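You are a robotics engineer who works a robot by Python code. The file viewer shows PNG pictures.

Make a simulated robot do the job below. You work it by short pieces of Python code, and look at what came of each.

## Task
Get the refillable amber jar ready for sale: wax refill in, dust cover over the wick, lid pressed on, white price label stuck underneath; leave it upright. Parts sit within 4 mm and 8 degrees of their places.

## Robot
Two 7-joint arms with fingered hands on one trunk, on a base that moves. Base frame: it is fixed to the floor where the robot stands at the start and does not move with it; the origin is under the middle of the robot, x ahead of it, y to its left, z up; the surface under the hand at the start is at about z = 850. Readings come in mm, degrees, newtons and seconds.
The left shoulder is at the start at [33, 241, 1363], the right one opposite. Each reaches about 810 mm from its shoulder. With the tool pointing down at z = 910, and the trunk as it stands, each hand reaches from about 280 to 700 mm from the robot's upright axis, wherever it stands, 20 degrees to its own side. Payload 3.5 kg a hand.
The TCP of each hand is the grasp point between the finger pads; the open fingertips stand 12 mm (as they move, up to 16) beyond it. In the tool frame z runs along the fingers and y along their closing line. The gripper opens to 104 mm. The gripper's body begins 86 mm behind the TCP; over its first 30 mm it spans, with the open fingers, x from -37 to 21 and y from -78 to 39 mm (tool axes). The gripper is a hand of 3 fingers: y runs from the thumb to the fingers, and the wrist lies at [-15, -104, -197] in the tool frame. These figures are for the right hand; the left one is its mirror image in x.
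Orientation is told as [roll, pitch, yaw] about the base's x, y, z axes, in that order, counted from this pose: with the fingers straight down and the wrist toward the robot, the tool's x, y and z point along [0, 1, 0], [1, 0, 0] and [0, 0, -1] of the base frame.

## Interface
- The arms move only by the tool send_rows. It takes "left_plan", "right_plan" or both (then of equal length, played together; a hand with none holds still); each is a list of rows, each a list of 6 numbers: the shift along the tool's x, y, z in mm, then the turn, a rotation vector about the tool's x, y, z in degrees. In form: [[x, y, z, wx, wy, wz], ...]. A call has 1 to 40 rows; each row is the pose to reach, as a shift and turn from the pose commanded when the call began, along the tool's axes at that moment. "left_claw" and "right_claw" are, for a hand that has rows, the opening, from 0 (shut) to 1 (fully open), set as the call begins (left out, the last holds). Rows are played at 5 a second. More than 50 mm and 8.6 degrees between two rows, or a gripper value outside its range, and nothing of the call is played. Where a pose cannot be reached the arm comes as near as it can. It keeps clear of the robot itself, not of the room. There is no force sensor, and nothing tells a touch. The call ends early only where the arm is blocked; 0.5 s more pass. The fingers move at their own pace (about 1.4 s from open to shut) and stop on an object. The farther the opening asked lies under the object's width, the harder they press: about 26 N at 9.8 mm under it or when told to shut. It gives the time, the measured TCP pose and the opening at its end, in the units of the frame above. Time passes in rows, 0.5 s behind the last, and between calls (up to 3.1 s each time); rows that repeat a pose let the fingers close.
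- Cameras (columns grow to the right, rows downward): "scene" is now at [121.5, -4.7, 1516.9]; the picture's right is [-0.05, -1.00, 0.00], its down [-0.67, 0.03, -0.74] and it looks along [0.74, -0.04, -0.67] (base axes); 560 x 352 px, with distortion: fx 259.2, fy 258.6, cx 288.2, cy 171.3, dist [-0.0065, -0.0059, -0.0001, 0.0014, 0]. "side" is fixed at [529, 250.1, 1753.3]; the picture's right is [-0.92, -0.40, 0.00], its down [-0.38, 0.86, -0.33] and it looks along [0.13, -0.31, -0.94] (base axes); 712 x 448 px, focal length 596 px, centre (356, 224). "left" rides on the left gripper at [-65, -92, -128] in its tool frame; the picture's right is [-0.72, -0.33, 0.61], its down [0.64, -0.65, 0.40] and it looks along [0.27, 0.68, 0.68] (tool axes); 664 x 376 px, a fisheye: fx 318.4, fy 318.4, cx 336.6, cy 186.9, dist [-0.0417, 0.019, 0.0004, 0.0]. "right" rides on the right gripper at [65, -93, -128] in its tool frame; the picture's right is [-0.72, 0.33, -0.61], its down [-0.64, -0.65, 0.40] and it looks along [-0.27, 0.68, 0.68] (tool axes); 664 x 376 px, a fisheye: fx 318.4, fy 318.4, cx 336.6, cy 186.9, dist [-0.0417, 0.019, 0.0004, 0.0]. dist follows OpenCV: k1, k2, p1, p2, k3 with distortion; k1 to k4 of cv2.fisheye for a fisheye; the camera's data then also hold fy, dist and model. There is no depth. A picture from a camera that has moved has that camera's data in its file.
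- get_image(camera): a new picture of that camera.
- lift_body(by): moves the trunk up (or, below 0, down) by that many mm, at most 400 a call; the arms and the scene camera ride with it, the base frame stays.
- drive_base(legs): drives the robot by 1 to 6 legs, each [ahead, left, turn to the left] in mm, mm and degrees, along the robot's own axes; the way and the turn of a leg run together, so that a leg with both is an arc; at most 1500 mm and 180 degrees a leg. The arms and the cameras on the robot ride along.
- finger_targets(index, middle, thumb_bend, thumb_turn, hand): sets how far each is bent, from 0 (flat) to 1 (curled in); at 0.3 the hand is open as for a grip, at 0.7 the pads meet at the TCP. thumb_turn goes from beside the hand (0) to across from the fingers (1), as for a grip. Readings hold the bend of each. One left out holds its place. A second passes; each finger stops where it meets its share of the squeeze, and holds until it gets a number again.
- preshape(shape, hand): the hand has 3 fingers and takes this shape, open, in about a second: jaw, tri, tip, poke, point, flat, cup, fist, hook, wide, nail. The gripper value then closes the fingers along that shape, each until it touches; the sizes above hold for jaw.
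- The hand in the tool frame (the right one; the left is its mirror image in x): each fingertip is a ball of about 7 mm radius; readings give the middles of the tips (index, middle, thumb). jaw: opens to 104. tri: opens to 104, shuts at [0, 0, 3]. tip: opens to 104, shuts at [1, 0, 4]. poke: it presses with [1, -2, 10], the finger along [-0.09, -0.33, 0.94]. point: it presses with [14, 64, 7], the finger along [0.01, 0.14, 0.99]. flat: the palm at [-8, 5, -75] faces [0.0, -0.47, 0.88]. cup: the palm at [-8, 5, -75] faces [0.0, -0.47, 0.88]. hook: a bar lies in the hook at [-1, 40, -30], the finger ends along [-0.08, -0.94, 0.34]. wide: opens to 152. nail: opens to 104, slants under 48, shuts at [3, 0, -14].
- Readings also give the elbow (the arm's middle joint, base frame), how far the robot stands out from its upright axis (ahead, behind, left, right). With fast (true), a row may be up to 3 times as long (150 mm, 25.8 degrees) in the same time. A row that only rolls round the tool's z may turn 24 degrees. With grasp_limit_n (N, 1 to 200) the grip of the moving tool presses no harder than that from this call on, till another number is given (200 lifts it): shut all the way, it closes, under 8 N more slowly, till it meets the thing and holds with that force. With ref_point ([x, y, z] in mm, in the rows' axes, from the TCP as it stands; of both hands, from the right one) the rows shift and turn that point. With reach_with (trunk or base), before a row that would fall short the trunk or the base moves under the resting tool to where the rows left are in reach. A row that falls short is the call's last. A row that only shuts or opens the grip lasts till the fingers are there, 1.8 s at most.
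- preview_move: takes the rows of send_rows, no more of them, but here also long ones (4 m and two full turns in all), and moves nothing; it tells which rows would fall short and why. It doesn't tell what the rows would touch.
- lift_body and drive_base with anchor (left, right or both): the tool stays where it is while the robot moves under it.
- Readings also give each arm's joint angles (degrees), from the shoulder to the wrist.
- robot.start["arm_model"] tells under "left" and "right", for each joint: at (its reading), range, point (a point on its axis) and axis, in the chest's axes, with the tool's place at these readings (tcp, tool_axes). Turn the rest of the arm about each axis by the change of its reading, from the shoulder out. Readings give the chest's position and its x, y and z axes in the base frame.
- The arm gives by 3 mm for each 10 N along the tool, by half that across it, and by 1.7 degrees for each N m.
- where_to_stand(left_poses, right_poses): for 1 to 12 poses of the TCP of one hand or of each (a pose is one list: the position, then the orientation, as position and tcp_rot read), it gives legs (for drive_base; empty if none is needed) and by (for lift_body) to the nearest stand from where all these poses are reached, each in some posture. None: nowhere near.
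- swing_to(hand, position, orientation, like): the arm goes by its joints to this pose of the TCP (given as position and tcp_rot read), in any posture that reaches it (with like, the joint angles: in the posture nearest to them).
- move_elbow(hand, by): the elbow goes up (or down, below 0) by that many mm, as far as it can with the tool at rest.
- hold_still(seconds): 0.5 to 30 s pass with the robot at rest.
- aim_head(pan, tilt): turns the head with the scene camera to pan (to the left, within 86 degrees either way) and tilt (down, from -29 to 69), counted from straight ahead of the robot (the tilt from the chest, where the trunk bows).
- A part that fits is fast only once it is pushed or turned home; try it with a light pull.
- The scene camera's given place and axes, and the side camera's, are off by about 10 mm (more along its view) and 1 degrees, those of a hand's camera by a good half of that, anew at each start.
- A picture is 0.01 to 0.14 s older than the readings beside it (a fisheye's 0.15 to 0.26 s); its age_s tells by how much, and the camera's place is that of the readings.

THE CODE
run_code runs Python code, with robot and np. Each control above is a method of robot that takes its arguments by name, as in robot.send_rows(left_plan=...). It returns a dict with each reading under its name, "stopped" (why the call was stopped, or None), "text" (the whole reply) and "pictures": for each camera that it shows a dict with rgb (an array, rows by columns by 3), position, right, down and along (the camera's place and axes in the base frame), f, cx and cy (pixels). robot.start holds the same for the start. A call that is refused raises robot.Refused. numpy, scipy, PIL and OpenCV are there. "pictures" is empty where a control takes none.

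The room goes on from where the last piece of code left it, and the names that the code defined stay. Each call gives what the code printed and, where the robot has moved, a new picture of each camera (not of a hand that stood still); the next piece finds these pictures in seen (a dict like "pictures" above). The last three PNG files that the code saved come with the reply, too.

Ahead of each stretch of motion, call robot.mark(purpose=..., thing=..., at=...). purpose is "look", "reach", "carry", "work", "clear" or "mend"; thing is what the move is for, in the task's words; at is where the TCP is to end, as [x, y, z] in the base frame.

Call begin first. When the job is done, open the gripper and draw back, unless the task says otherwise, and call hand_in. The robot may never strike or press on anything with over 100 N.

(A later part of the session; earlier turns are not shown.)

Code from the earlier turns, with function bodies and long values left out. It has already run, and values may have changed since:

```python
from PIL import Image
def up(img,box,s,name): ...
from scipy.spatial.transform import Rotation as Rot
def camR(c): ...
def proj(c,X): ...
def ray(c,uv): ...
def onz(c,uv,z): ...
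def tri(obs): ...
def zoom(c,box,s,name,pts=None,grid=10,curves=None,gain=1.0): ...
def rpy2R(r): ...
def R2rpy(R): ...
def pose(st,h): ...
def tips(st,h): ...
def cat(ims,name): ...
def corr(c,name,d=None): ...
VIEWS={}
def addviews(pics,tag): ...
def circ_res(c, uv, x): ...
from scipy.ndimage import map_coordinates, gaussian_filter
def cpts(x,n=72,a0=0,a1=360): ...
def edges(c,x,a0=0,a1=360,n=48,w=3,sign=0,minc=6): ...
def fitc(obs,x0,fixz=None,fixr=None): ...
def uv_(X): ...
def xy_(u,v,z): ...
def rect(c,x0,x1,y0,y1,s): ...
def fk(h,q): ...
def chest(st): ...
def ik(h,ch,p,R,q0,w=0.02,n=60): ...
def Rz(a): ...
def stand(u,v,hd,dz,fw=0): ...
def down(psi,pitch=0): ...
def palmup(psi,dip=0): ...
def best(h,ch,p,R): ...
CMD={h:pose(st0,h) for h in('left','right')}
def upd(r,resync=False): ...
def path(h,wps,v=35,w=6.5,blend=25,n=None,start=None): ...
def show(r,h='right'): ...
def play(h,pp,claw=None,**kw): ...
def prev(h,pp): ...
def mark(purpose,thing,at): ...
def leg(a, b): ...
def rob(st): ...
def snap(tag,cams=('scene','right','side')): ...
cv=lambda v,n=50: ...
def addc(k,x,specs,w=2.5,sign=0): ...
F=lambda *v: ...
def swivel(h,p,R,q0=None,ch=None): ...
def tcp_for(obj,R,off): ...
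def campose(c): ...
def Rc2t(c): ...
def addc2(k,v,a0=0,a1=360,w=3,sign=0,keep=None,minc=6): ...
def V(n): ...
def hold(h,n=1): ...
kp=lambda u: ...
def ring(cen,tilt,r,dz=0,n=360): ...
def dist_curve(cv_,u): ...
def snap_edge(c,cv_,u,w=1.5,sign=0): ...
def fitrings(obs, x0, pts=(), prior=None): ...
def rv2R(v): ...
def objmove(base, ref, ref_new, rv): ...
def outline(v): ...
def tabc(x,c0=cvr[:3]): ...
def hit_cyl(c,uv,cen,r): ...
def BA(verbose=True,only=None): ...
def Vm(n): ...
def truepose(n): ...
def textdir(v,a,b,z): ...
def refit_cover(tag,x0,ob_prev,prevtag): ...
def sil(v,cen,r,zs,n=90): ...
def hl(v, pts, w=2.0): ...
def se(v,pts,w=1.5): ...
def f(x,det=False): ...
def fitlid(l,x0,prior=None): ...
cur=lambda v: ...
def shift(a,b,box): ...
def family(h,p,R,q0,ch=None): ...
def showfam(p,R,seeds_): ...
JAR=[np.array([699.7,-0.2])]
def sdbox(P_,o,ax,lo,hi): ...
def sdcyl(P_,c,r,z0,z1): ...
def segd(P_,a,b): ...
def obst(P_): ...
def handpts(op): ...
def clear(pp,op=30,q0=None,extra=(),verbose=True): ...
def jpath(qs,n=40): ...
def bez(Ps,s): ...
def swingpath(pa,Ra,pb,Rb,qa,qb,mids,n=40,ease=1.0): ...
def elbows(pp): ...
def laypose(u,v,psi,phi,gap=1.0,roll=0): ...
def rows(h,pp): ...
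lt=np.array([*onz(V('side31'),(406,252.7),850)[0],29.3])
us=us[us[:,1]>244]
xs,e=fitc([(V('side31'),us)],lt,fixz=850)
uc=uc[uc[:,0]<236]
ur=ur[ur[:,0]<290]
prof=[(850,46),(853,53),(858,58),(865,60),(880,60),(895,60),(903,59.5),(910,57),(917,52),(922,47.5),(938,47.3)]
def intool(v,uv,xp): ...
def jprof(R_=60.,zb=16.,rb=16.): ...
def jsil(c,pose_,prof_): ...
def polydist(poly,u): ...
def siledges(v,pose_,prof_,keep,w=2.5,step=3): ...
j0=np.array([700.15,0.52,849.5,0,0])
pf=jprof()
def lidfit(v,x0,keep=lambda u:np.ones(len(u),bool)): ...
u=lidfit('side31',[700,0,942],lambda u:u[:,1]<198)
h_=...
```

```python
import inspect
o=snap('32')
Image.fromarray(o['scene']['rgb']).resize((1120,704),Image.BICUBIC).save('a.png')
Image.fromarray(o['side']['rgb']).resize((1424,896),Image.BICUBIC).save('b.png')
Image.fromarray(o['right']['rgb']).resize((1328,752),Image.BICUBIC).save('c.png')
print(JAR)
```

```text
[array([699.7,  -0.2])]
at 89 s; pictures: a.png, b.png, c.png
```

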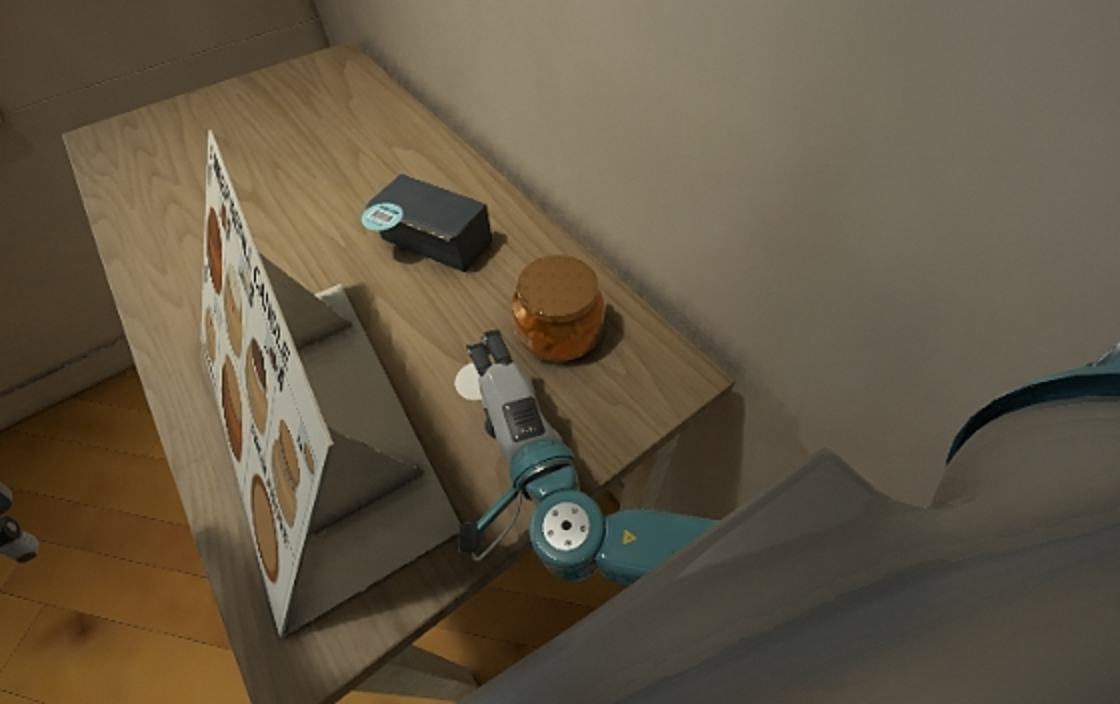

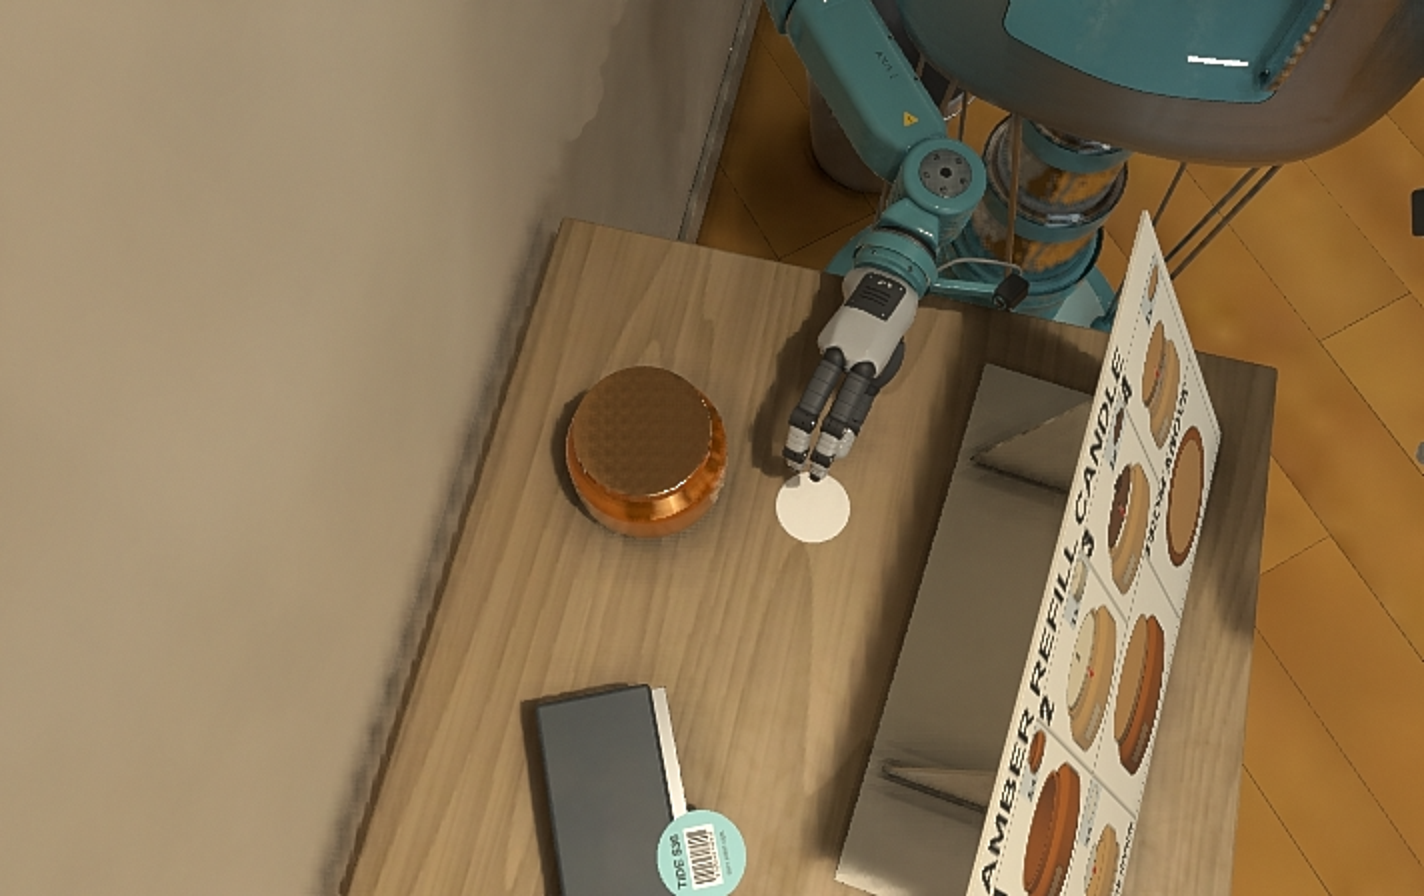

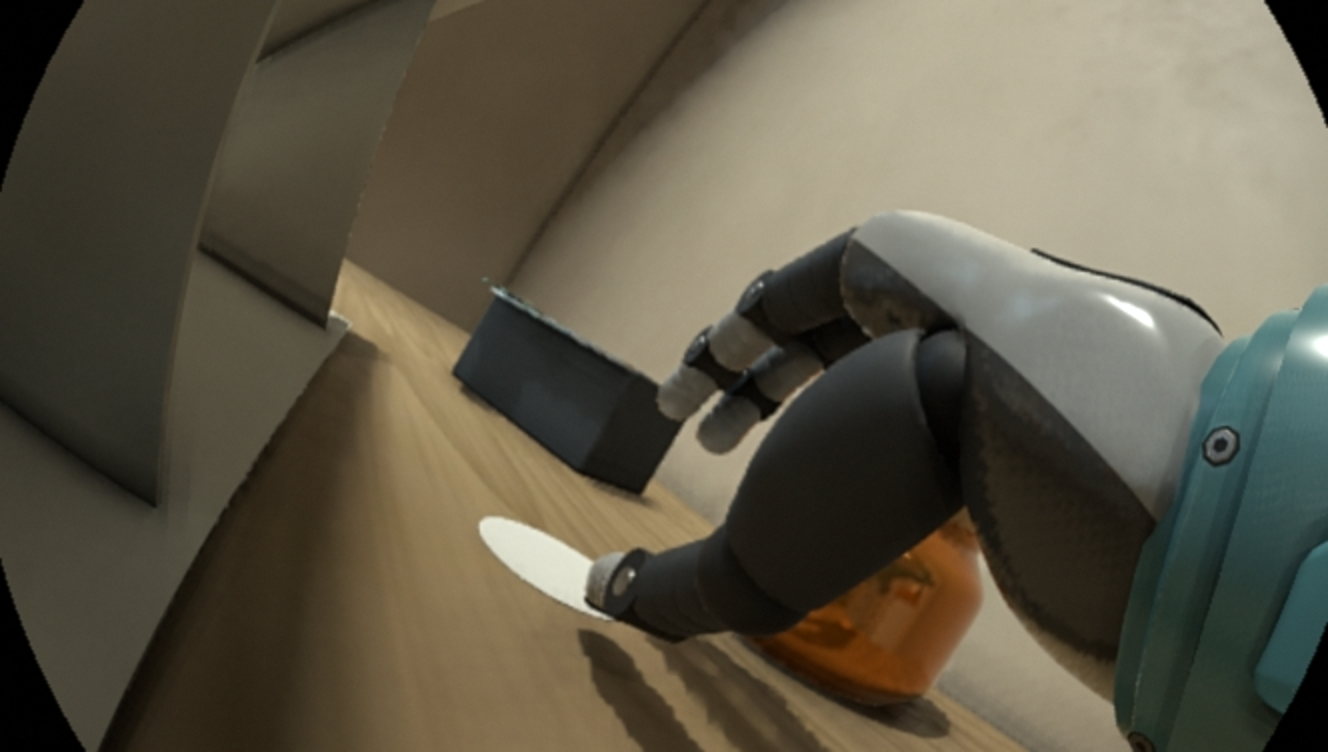

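```python
LC=np.array([700.2,-0.3,0])
Rg=down(80)
G=tcp_for([LC[0],LC[1],936.5],Rg,[-1.2,0,0]); print(G, Rg)
p0,R0=CMD['right']
wps=[(p0+[0,-2,62],down(82,46)@Rz(10)),(np.array([635,-25,1000.]),down(81,16)@Rz(3)),(G+[0,0,52],Rg),(G+[0,0,27],Rg)]
pp=path('right',wps,v=42,w=7.5,blend=30)
for p,R in pp: print(p.round(0),(p+R@[0,-63,3]).round(0))
prev('right',pp); clear(pp,112); print(elbows(pp))
```

```text
[699.    -0.31 936.5 ] [[-1.   -0.01  0.  ]
 [-0.01  1.    0.  ]
 [ 0.    0.   -1.  ]]
[573. -54. 896.] [564. -89. 845.]
[573. -54. 899.] [568. -89. 847.]
[573. -54. 904.] [573. -87. 850.]
[573. -54. 909.] [579. -84. 854.]
[573. -54. 914.] [585. -81. 858.]
[573. -54. 919.] [590. -77. 863.]
[573. -55. 924.] [594. -72. 867.]
[573. -55. 929.] [598. -67. 872.]
[573. -55. 934.] [601. -62. 878.]
[573. -55. 939.] [604. -56. 884.]
[573. -55. 944.] [606. -50. 890.]
[573. -55. 949.] [607. -44. 897.]
[573. -55. 954.] [607. -38. 904.]
[588. -48. 967.] [622. -33. 916.]
[606. -39. 980.] [641. -29. 928.]
[625. -30. 993.] [660. -26. 941.]
[638. -24. 999.] [675. -28. 948.]
[643. -22. 999.] [681. -33. 950.]
[647. -20. 998.] [687. -38. 952.]
[652. -18. 997.] [692. -43. 954.]
[657. -16. 996.] [696. -47. 957.]
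[662. -15. 995.] [699. -52. 960.]
[667. -13. 994.] [701. -56. 963.]
[672. -11. 993.] [702. -59. 966.]
[676.  -9. 993.] [703. -61. 970.]
[681.  -7. 992.] [703. -63. 973.]
[686.  -5. 991.] [703. -65. 977.]
[691.  -3. 990.] [702. -65. 980.]
[696.  -2. 989.] [700. -64. 983.]
[699.  -0. 977.] [699. -63. 974.]
[699.  -0. 964.] [699. -63. 960.]
31 right hand would fall short: row 14, 15, 16, 17, 18, 19, 20, 21, 22, 23 (row 14: joint 3, 7 at its end (1 is at the shoulder); short by 6.0 mm and 2.0 degrees; another posture of the arm reaches the last pose; with reach_with the robot looks for a place from which the rows are in reach)
right fingertips at the last pose, as now bent (base frame): [[692.0, 32.0, 959.0], [709.0, 31.0, 959.0], [698.0, -32.0, 960.0]]
row 13 ik err 11.03485650636562
row 14 ik err 53.627578041118234
row 15 ik err 95.91024102120835
row 16 ik err 111.97294469639255
row 17 ik err 98.13099477794489
row 18 ik err 81.35640925455972
row 19 ik err 62.445321958220184
row 20 ik err 41.802848528173804
row 21 ik err 19.79926091153629
{'wall': (-137, 22, 12), 'table': (-14, 0, 2), 'jar': (-11, 15, 2), 'disp': (118, 30, 0), 'card': (120, 0, 10), 'brace': (59, 0, 10)} [ 117.   42. -146.  116.   37.  -46.  107.]
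[[ 491. -250.  989.]
 [ 509. -249.  994.]
 [ 534. -245. 1003.]
 [ 559. -238. 1014.]
 [ 581. -228. 1026.]
 [ 601. -215. 1041.]
 [ 619. -201. 1056.]
 [ 633. -184. 1073.]
 [ 643. -168. 1088.]
 [ 650. -151. 1103.]
 [ 656. -125. 1126.]
 [ 655.  -88. 1157.]
 [ 645.  -53. 1187.]
 [ 627.  -17. 1232.]
 [ 643.  -31. 1243.]
 [ 657.  -45. 1253.]
 [ 669.  -59. 1264.]
 [ 677.  -70. 1274.]
 [ 683.  -80. 1282.]
 [ 688.  -89. 1289.]
 [ 691.  -96. 1296.]
 [ 693. -100. 1301.]
 [ 694. -102. 1306.]
 [ 693. -102. 1312.]
 [ 689.  -96. 1319.]
 [ 683.  -87. 1329.]
 [ 673.  -74. 1340.]
 [ 660.  -60. 1351.]
 [ 645.  -45. 1362.]
 [ 634.  -32. 1362.]
 [ 632.  -27. 1352.]]
at 89 s; pictures: scene, side
```

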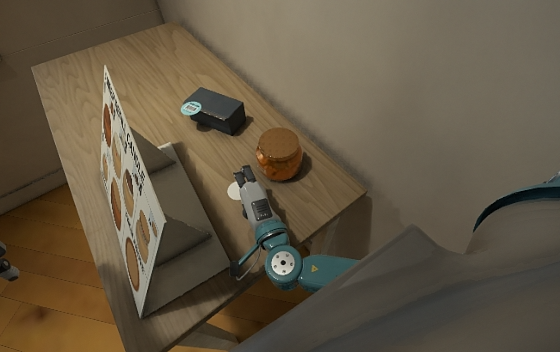

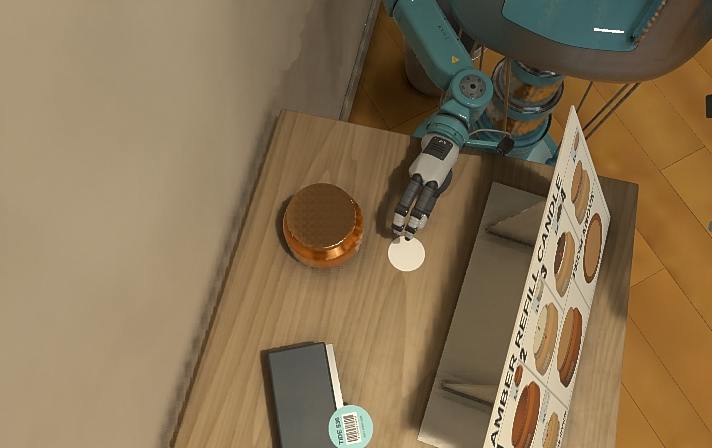

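```python
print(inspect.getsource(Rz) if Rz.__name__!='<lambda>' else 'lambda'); print(Rz(12)); print(down(82,52).T@R0)
RZ=lambda d:Rot.from_euler('z',d,degrees=True).as_matrix()
wps=[(p0+[0,-2,62],down(82,46)@RZ(10)),(np.array([635,-25,1000.]),down(81,16)@RZ(3)),(G+[0,0,52],Rg),(G+[0,0,27],Rg)]
pp=path('right',wps,v=42,w=7.5,blend=30)
for p,R in pp: print(p.round(0),(p+R@[0,-63,3]).round(0))
prev('right',pp); clear(pp,112); print(elbows(pp))
```

```text
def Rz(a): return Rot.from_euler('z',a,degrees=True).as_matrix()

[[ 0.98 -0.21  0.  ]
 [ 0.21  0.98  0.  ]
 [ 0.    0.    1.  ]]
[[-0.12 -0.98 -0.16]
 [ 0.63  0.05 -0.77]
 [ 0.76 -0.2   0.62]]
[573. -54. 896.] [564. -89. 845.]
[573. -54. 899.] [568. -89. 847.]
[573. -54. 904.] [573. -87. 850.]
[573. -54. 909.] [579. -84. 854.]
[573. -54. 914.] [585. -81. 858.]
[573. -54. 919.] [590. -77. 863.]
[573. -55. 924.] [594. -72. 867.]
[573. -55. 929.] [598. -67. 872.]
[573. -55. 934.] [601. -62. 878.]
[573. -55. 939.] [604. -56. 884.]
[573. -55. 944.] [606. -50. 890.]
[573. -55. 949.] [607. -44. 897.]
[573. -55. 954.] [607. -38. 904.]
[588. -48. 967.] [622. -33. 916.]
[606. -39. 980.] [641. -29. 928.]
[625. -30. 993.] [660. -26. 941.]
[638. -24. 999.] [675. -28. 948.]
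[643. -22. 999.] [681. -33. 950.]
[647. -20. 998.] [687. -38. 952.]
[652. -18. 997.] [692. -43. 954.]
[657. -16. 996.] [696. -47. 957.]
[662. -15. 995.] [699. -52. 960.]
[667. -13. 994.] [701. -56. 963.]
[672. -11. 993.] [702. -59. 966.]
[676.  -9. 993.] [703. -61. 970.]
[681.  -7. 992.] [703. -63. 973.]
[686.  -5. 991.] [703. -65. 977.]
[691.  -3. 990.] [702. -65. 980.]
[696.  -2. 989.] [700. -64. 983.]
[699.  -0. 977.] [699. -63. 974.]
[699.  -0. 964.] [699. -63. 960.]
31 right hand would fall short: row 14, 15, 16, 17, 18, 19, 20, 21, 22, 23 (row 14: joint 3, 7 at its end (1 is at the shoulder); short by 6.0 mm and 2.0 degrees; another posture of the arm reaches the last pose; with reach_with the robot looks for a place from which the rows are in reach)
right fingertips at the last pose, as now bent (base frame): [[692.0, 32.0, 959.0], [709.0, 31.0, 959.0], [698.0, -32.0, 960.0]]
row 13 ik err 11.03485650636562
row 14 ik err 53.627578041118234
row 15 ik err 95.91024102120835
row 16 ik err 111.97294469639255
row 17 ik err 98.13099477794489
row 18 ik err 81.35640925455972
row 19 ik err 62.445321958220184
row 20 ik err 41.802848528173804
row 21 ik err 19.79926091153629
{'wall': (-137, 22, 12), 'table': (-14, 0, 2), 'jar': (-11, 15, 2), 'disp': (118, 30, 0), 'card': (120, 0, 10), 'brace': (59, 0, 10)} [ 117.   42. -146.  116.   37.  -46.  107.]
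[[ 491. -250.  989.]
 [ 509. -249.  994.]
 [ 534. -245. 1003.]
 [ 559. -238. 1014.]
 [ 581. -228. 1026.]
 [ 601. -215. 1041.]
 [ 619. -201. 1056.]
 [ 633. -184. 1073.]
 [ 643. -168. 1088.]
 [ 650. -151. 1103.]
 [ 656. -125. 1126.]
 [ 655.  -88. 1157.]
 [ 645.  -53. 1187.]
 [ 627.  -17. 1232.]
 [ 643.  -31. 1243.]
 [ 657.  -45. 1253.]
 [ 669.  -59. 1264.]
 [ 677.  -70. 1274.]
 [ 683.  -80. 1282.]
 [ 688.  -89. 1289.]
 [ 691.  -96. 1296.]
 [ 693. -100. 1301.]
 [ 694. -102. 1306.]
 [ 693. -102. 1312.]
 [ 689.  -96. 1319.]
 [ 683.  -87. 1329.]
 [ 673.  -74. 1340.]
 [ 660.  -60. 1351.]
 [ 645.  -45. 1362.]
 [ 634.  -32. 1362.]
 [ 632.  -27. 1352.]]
at 89 s; pictures: scene, side
```

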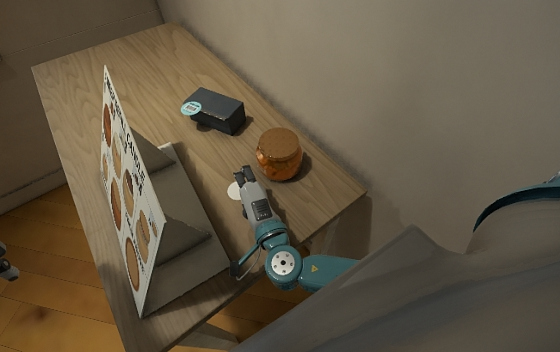

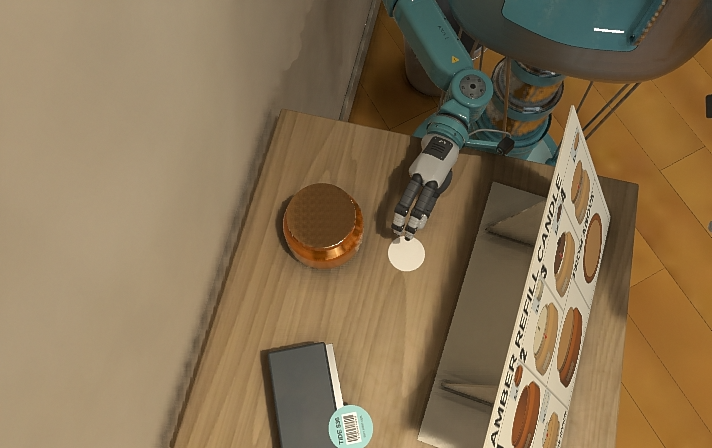

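```python
import types
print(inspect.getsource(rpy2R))
names={'o','f','LC','Rg','G','p0','R0','wps','pp','p','R','RZ'}
def gl(code):
    import dis
    s={i.argval for i in dis.get_instructions(code) if i.opname in('LOAD_GLOBAL','LOAD_NAME')}
    for c in code.co_consts:
        if isinstance(c,types.CodeType): s|=gl(c)
    return s
ALLG=set()
for k,v in list(globals().items()):
    if isinstance(v,types.FunctionType) and v.__globals__ is globals():
        g_=gl(v.__code__); ALLG|=g_
        if g_&names: print(k,g_&names)
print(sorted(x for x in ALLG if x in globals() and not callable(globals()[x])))
```

```text
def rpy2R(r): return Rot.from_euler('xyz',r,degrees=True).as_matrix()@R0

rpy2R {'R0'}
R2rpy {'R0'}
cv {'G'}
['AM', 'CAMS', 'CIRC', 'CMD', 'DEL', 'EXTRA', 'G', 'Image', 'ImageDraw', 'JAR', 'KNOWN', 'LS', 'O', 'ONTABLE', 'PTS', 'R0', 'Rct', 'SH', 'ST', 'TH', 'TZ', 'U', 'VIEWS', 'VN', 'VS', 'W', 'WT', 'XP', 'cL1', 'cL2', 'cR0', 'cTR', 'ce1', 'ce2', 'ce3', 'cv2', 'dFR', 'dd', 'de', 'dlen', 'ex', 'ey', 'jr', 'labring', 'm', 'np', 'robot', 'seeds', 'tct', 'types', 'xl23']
at 89 s; pictures: none, as the robot has not moved
```

```python
R0=np.array([[0,1,0],[1,0,0],[0,0,-1.]])
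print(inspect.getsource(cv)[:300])
GP=G.copy()
pc_,Rc_=CMD['right']; print((down(82,52).T@Rc_).round(3), np.allclose(down(80),Rg))
wps=[(pc_+[0,-2,62],down(82,46)@RZ(10)),(np.array([635,-25,1000.]),down(81,16)@RZ(3)),(GP+[0,0,52],Rg),(GP+[0,0,27],Rg)]
pp=path('right',wps,v=42,w=7.5,blend=30)
for p,R in pp: print(p.round(0),(p+R@[0,-63,3]).round(0))
prev('right',pp); clear(pp,112); print(elbows(pp))
```

```text
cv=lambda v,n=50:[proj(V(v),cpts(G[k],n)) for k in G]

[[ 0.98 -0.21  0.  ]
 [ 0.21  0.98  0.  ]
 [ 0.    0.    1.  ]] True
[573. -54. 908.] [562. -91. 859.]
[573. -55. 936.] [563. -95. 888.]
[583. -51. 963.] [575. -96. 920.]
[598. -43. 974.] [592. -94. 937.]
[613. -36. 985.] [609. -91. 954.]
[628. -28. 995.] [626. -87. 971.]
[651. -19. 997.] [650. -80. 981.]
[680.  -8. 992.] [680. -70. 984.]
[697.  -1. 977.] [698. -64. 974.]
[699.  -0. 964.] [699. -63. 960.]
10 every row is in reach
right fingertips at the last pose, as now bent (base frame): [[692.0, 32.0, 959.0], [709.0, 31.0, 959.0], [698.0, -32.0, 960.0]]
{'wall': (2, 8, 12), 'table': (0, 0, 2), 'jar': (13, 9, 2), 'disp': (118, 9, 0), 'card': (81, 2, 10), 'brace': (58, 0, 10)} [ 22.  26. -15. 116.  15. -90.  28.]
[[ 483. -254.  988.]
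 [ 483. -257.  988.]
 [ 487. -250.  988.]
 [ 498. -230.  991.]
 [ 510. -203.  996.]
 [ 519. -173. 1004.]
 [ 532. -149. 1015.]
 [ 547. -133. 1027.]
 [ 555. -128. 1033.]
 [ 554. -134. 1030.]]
at 89 s; pictures: scene, side
```

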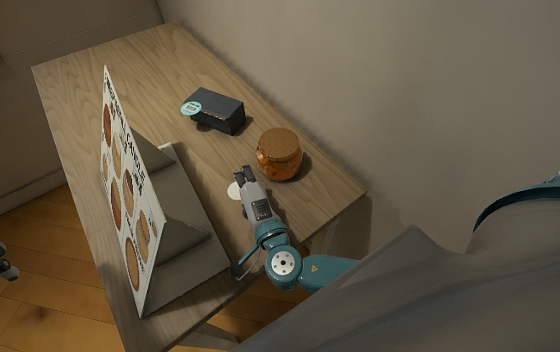

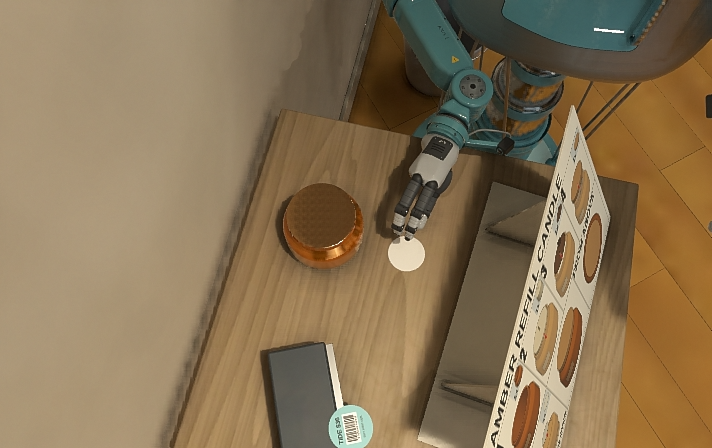

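```python
print([j['range'] for j in robot.start['arm_model']['right']['joints']] if 'joints' in robot.start['arm_model']['right'] else robot.start['arm_model']['right'].keys())
for psi in [50,60,70,80,90,100,110]:
    Rg_=down(psi); Gp=tcp_for([LC[0],LC[1],936.5],Rg_,[-1.2,0,0]); Lp=tcp_for([570.5,-24.9,936.5],Rg_,[-1.2,0,0])
    mid=(psi+82)/2
    wps=[(pc_+[0,-2,62],down(82,46)@RZ(10)),(np.array([635,-25,1000.]),down(mid,16)@RZ(3)),(Gp+[0,0,52],Rg_),(Gp+[0,0,27],Rg_)]
    p1=path('right',wps,v=42,w=7.5,blend=30)+[(Gp,Rg_)]
    p2=path('right',[(Lp+[0,0,10],Rg_)],start=(Gp+[0,0,10],Rg_))
    w1,q1=clear(p1,112,verbose=False); w2,q2=clear(p2,100,q0=q1,verbose=False)
    print(psi,'elb',elbows(p1+p2)[:,0].max(),{k:v[0] for k,v in w1.items()},q1.round(0),{k:v[0] for k,v in w2.items()},q2.round(0))
```

```text
dict_keys(['at', 'range', 'point', 'axis', 'slides', 'tcp', 'tool_axes'])
50 elb 483.0 {'wall': 74, 'table': 0, 'jar': 4, 'disp': 134, 'card': 66, 'brace': 58} [ 20.   5. -11. 110. -18. -97.  39.] {'wall': 89, 'table': 85, 'jar': -8, 'disp': 115, 'card': 18, 'brace': 78} [  22.   -8.  -26.  105.  -32. -103.   49.]
60 elb 486.0 {'wall': 71, 'table': -1, 'jar': 4, 'disp': 125, 'card': 73, 'brace': 58} [ 19.  12. -12. 112.  -8. -94.  35.] {'wall': 77, 'table': 85, 'jar': -8, 'disp': 110, 'card': 25, 'brace': 76} [  23.   -2.  -28.  108.  -22. -101.   44.]
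70 elb 519.0 {'wall': 38, 'table': 0, 'jar': 4, 'disp': 118, 'card': 78, 'brace': 58} [ 19.  18. -14. 113.   3. -90.  31.] {'wall': 45, 'table': 85, 'jar': -8, 'disp': 107, 'card': 35, 'brace': 81} [ 23.   4. -30. 111. -12. -99.  40.]
80 elb 555.0 {'wall': 2, 'table': 0, 'jar': 4, 'disp': 113, 'card': 81, 'brace': 58} [ 19.  25. -16. 113.  14. -85.  28.] {'wall': 10, 'table': 85, 'jar': -3, 'disp': 106, 'card': 48, 'brace': 91} [ 25.  11. -32. 113.  -2. -95.  37.]
90 elb 589.0 {'wall': -32, 'table': -1, 'jar': 4, 'disp': 109, 'card': 82, 'brace': 58} [ 21.  33. -19. 112.  24. -79.  23.] {'wall': -24, 'table': 85, 'jar': -1, 'disp': 106, 'card': 62, 'brace': 105} [ 27.  17. -34. 113.   8. -90.  33.]
100 elb 619.0 {'wall': -62, 'table': 0, 'jar': 4, 'disp': 107, 'card': 84, 'brace': 58} [ 24.  40. -24. 110.  35. -73.  17.] {'wall': -53, 'table': 85, 'jar': -2, 'disp': 106, 'card': 78, 'brace': 122} [ 30.  23. -37. 113.  19. -85.  29.]
110 elb 643.0 {'wall': -86, 'table': 0, 'jar': 4, 'disp': 107, 'card': 85, 'brace': 58} [ 28.  46. -30. 107.  46. -66.   9.] {'wall': -76, 'table': 85, 'jar': -4, 'disp': 106, 'card': 96, 'brace': 139} [ 34.  29. -40. 112.  29. -78.  23.]
at 89 s; pictures: none, as the robot has not moved
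```

```python
print(robot.start['arm_model']['right']['range'])
psi=71
Rg=down(psi); GP=tcp_for([LC[0],LC[1],936.5],Rg,[-1.2,0,0]); LP=tcp_for([570.5,-24.9,936.5],Rg,[-1.2,0,0])
wps=[(pc_+[0,-2,62],down(81,46)@RZ(10)),(np.array([635,-25,1000.]),down(76,16)@RZ(3)),(GP+[0,0,52],Rg),(GP+[0,0,27],Rg)]
pp=path('right',wps,v=40,w=7.5,blend=30)
full=pp+[(GP,Rg)]+path('right',[(LP+[0,0,10],Rg)],start=(GP+[0,0,10],Rg))+[(LP-[0,0,10],Rg)]
prev('right',full); clear(full,112); print(elbows(full)[:,0])
for p,R in pp: print(p.round(0),(p+R@[0,-63,3]).round(0))
```

```text
[[-66.0, 170.0], [-23.0, 147.0], [-147.0, 147.0], [2.0, 144.0], [-164.0, 164.0], [-115.0, 115.0], [-172.0, 172.0]]
18 every row is in reach
right fingertips at the last pose, as now bent (base frame): [[567.0, 8.0, 922.0], [584.0, 4.0, 922.0], [564.0, -56.0, 923.0]]
{'wall': (38, 8, 12), 'table': (-1, 0, 2), 'jar': (-2, 12, 1), 'disp': (101, 13, 0), 'card': (37, 16, 10), 'brace': (57, 0, 10)} [ 21.   5. -30. 109. -13. -94.  40.]
[482. 481. 479. 485. 490. 494. 502. 513. 519. 519. 517. 512. 500. 481. 461. 447. 441. 442.]
[573. -54. 908.] [562. -91. 858.]
[573. -55. 934.] [563. -94. 886.]
[582. -51. 963.] [573. -96. 919.]
[598. -43. 974.] [589. -94. 936.]
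[613. -36. 984.] [605. -90. 954.]
[628. -28. 995.] [621. -86. 971.]
[652. -19. 997.] [644. -79. 981.]
[681.  -7. 991.] [672. -69. 983.]
[697.  -1. 977.] [688. -63. 973.]
[699.  -0. 964.] [690. -62. 960.]
at 89 s; pictures: scene, side
```

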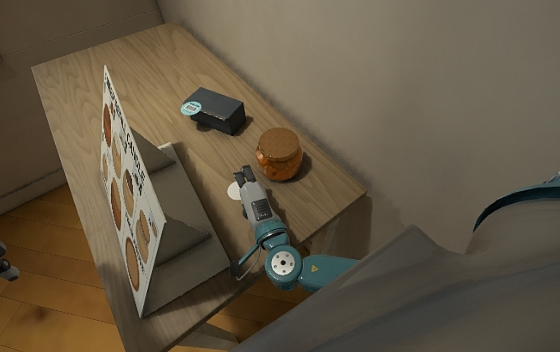

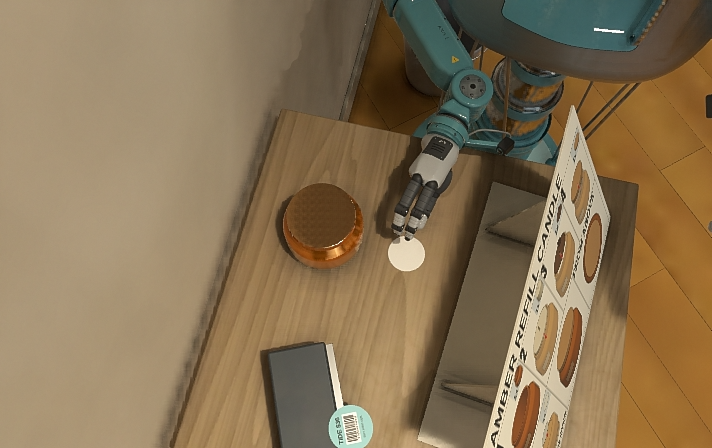

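```python
mark('reach','amber jar',GP)
r=play('right',pp,claw=0.74,grasp_limit_n=200)
o=snap('33')
Image.fromarray(o['right']['rgb']).resize((1328,752),Image.BICUBIC).save('c.png')
c=V('side33'); uv=proj(c,np.array([[700,0,930.]]))[0]
tips=np.array(r['right_fingertips'])
zoom(c,(270,130,450,290),6,'a.png',pts=proj(c,tips),curves=[proj(c,ring([700.3,-0.1,942],[0,0],50.1,0))[::6]])
```

```text
t 91.3 stopped None | right [697.9   0.  963.5] uv [473.3  205.43 963.5 ] rot [0.2, 0.2, 81.2] w 110.0 err [-1.11  0.12  0.  ] [-0.17  0.23 -0.16]
   q [22.0, 20.1, -14.3, 115.6, 6.1, -95.2, 31.8] elbow [ 528. -128. 1021.] tips [[6.2, 58.6, 2.2], [-11.4, 62.4, 1.3], [0.8, -64.3, -1.1]] bend [0.29, 0.28, 0.38, 0.98] chest [488.6, -481.4, 1284.2]
at 91 s; pictures: scene, right, side, c.png, a.png
```

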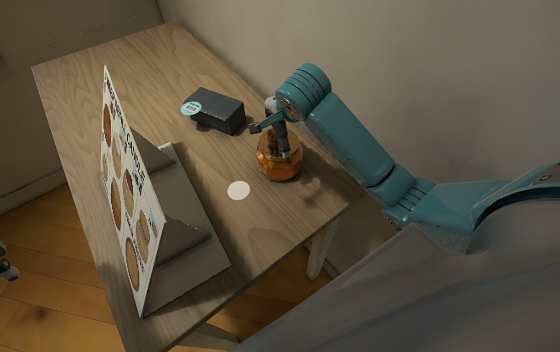

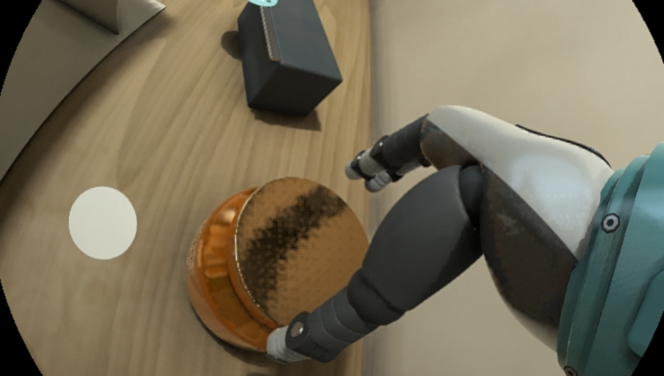

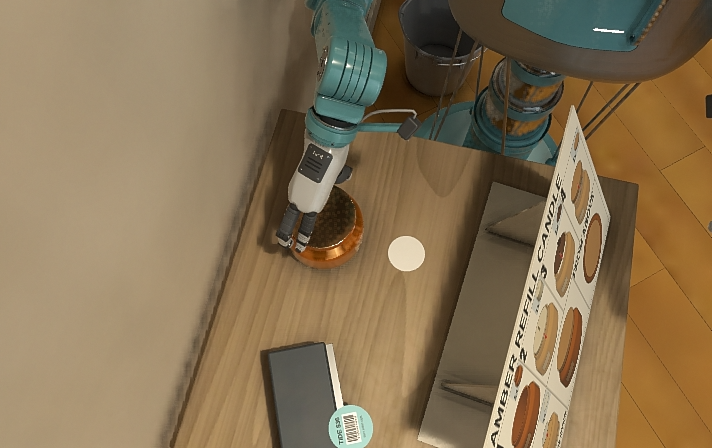

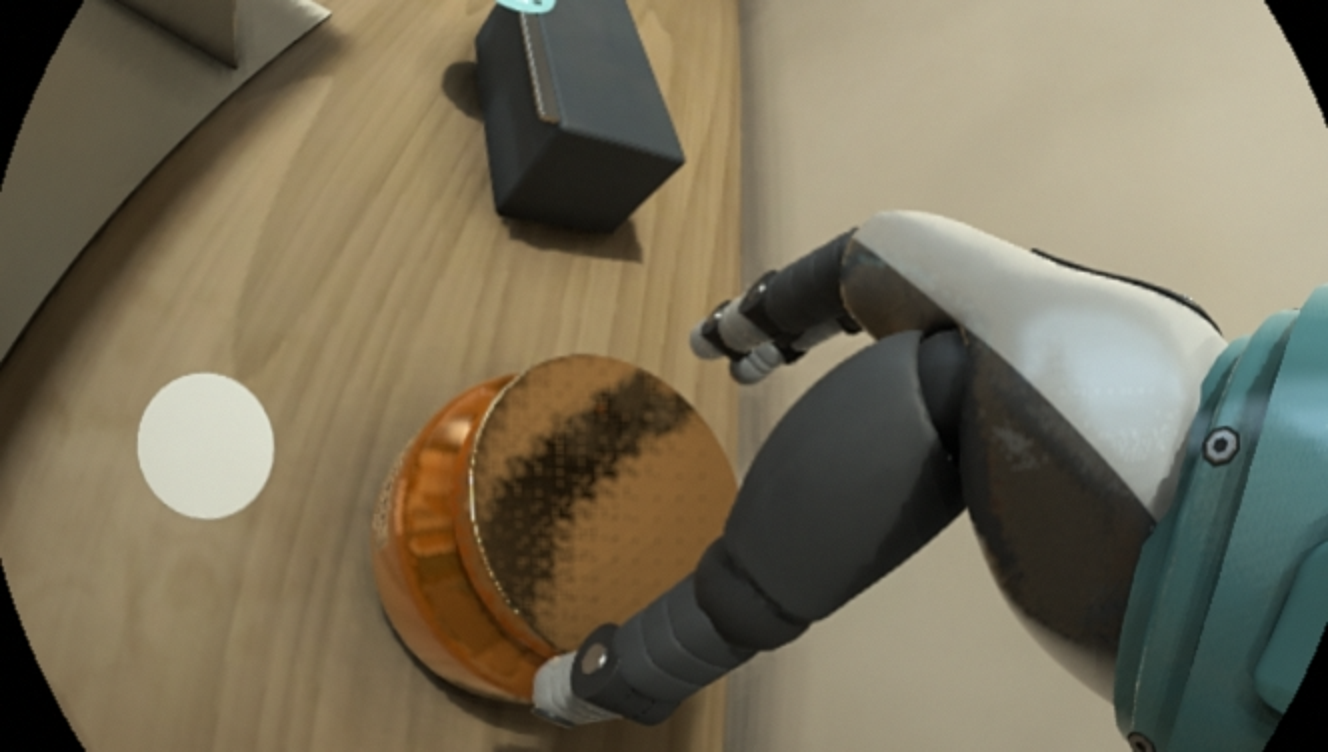

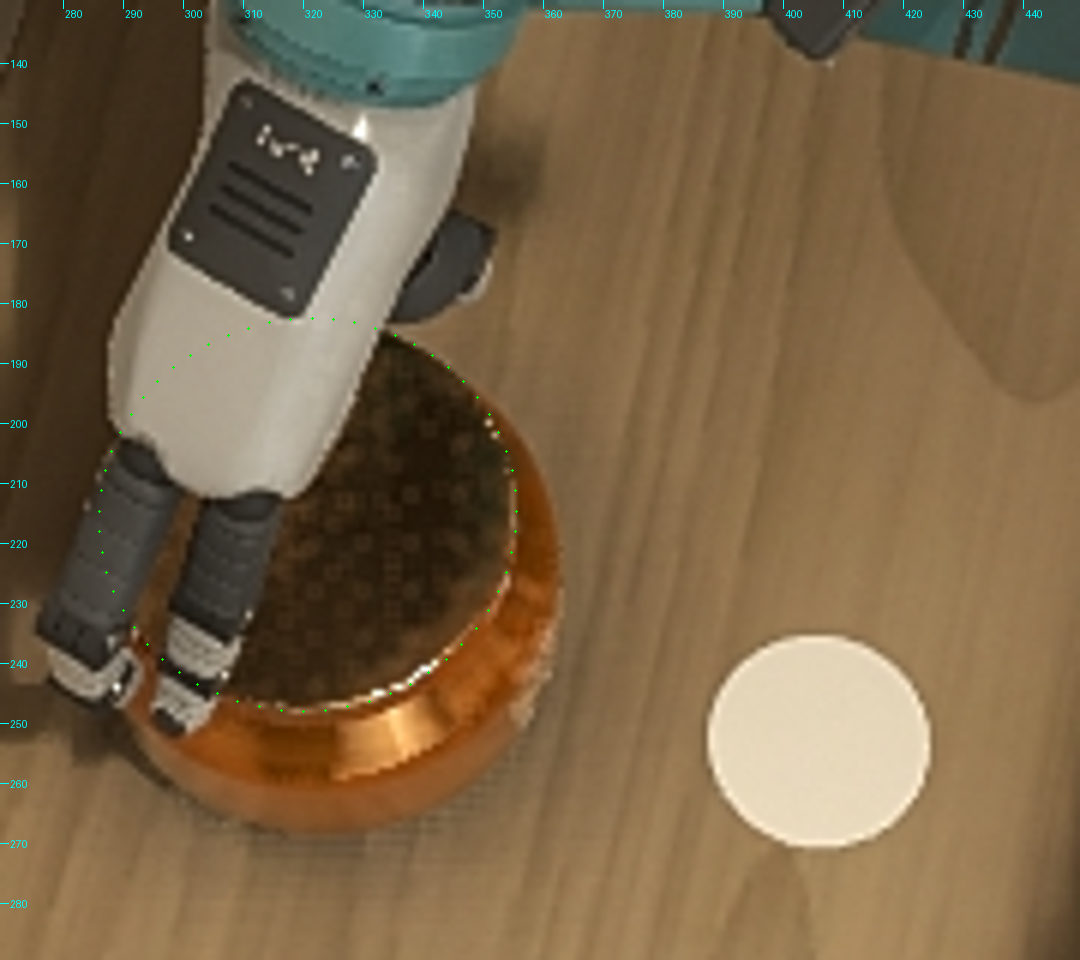

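```python
for v in ['side33','scene33','right33']:
    c=V(v); x=np.array([570.5,-24.9,850,29.])
    for it in range(2):
        e=edges(c,x,n=60,w=3 if it else 5,sign=-1); x,er=fitc([(c,e)],x,fixz=850)
    print(v,x.round(2),round(er,2),len(e))
c=V('right33')
im1=zoom(c,(170,160,390,376),4,'a.png',curves=[proj(c,ring([700.3,-0.1,942],[0,0],50.1,0))[::4],jsil(c,[699.7,-0.2,849.5,0,0],pf)[::3]])
cat([Image.fromarray(VIEWS[k][1]['rgb']) for k in ['scene0','scene1']],'b.png') if False else None
ims=[Image.fromarray(VIEWS[k][1]['rgb']) for k in ['scene0','scene1','left0','right0']]
W_=Image.new('RGB',(1330,752)); 
for i,im in enumerate(ims): W_.paste(im,((i%2)*665,(i//2)*376))
W_.save('b.png')
```

```text
side33 [570.3  -24.72 850.    28.93] 0.08 60
scene33 [570.49 -24.55 850.    28.81] 0.06 60
right33 [572.07 -25.28 850.    28.67] 0.09 60
at 91 s; pictures: a.png, b.png
```

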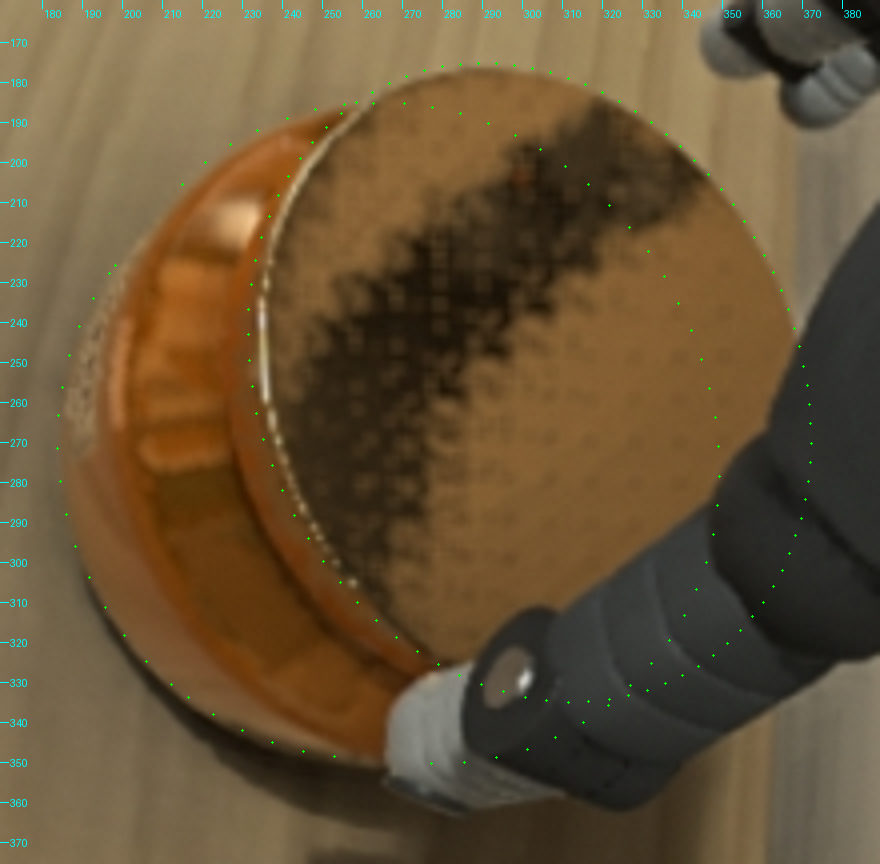

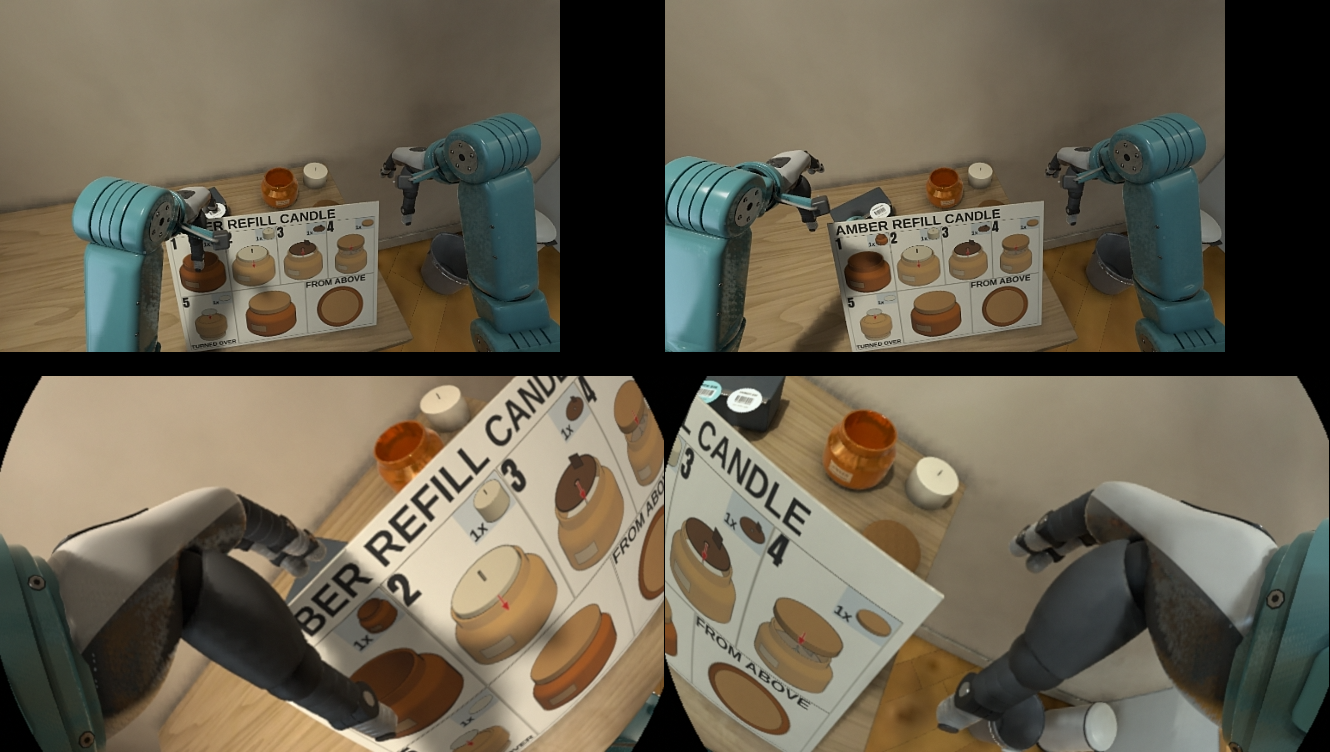

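```python
GP=tcp_for([700.4,0.2,936.3],Rg,[-1.2,0,0])
mark('reach','amber jar',GP)
pp=path('right',[(GP,Rg)],v=14)
r=play('right',pp,claw=0.77)
r=play('right',hold('right',3),claw=0.5)
o=snap('34')
c=V('right34')
zoom(c,(170,120,430,376),4,'a.png',curves=[proj(c,ring([700.3,-0.1,942],[0,0],50.1,0))[::4],jsil(c,[699.7,-0.2,849.5,0,0],pf)[::3]])
c=V('side34')
zoom(c,(270,160,440,290),6,'b.png',curves=[proj(c,ring([700.3,-0.1,942],[0,0],50.1,0))[::6],jsil(c,[699.7,-0.2,849.5,0,0],pf)[::3]])
```

```text
t 92.6 stopped None | right [698.9   0.5 936.5] uv [474.37 205.74 936.5 ] rot [0.2, 0.1, 81.2] w 114.9 err [-0.31  0.12  0.2 ] [-0.07  0.21 -0.16]
   q [19.5, 19.9, -15.0, 113.0, 4.7, -90.2, 32.4] elbow [ 527. -140. 1013.] tips [[6.1, 62.6, 1.6], [-11.1, 64.8, -0.3], [0.2, -66.0, -1.9]] bend [0.26, 0.27, 0.09, 0.98] chest [488.6, -481.4, 1284.2]
t 94.0 stopped None | right [699.6   1.7 938.1] uv [475.27 206.79 938.1 ] rot [0.0, 0.4, 81.1] w 91.5 err [0.39 1.32 1.8 ] [-0.4   0.06 -0.26]
   q [19.8, 19.8, -14.9, 112.9, 5.0, -90.8, 32.3] elbow [ 525. -141. 1015.] tips [[6.5, 51.0, 4.0], [-11.8, 53.4, 3.5], [0.0, -59.0, 2.0]] bend [0.36, 0.35, 0.34, 0.97] chest [488.4, -481.3, 1284.2]
at 94 s; pictures: scene, right, side, a.png, b.png
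```

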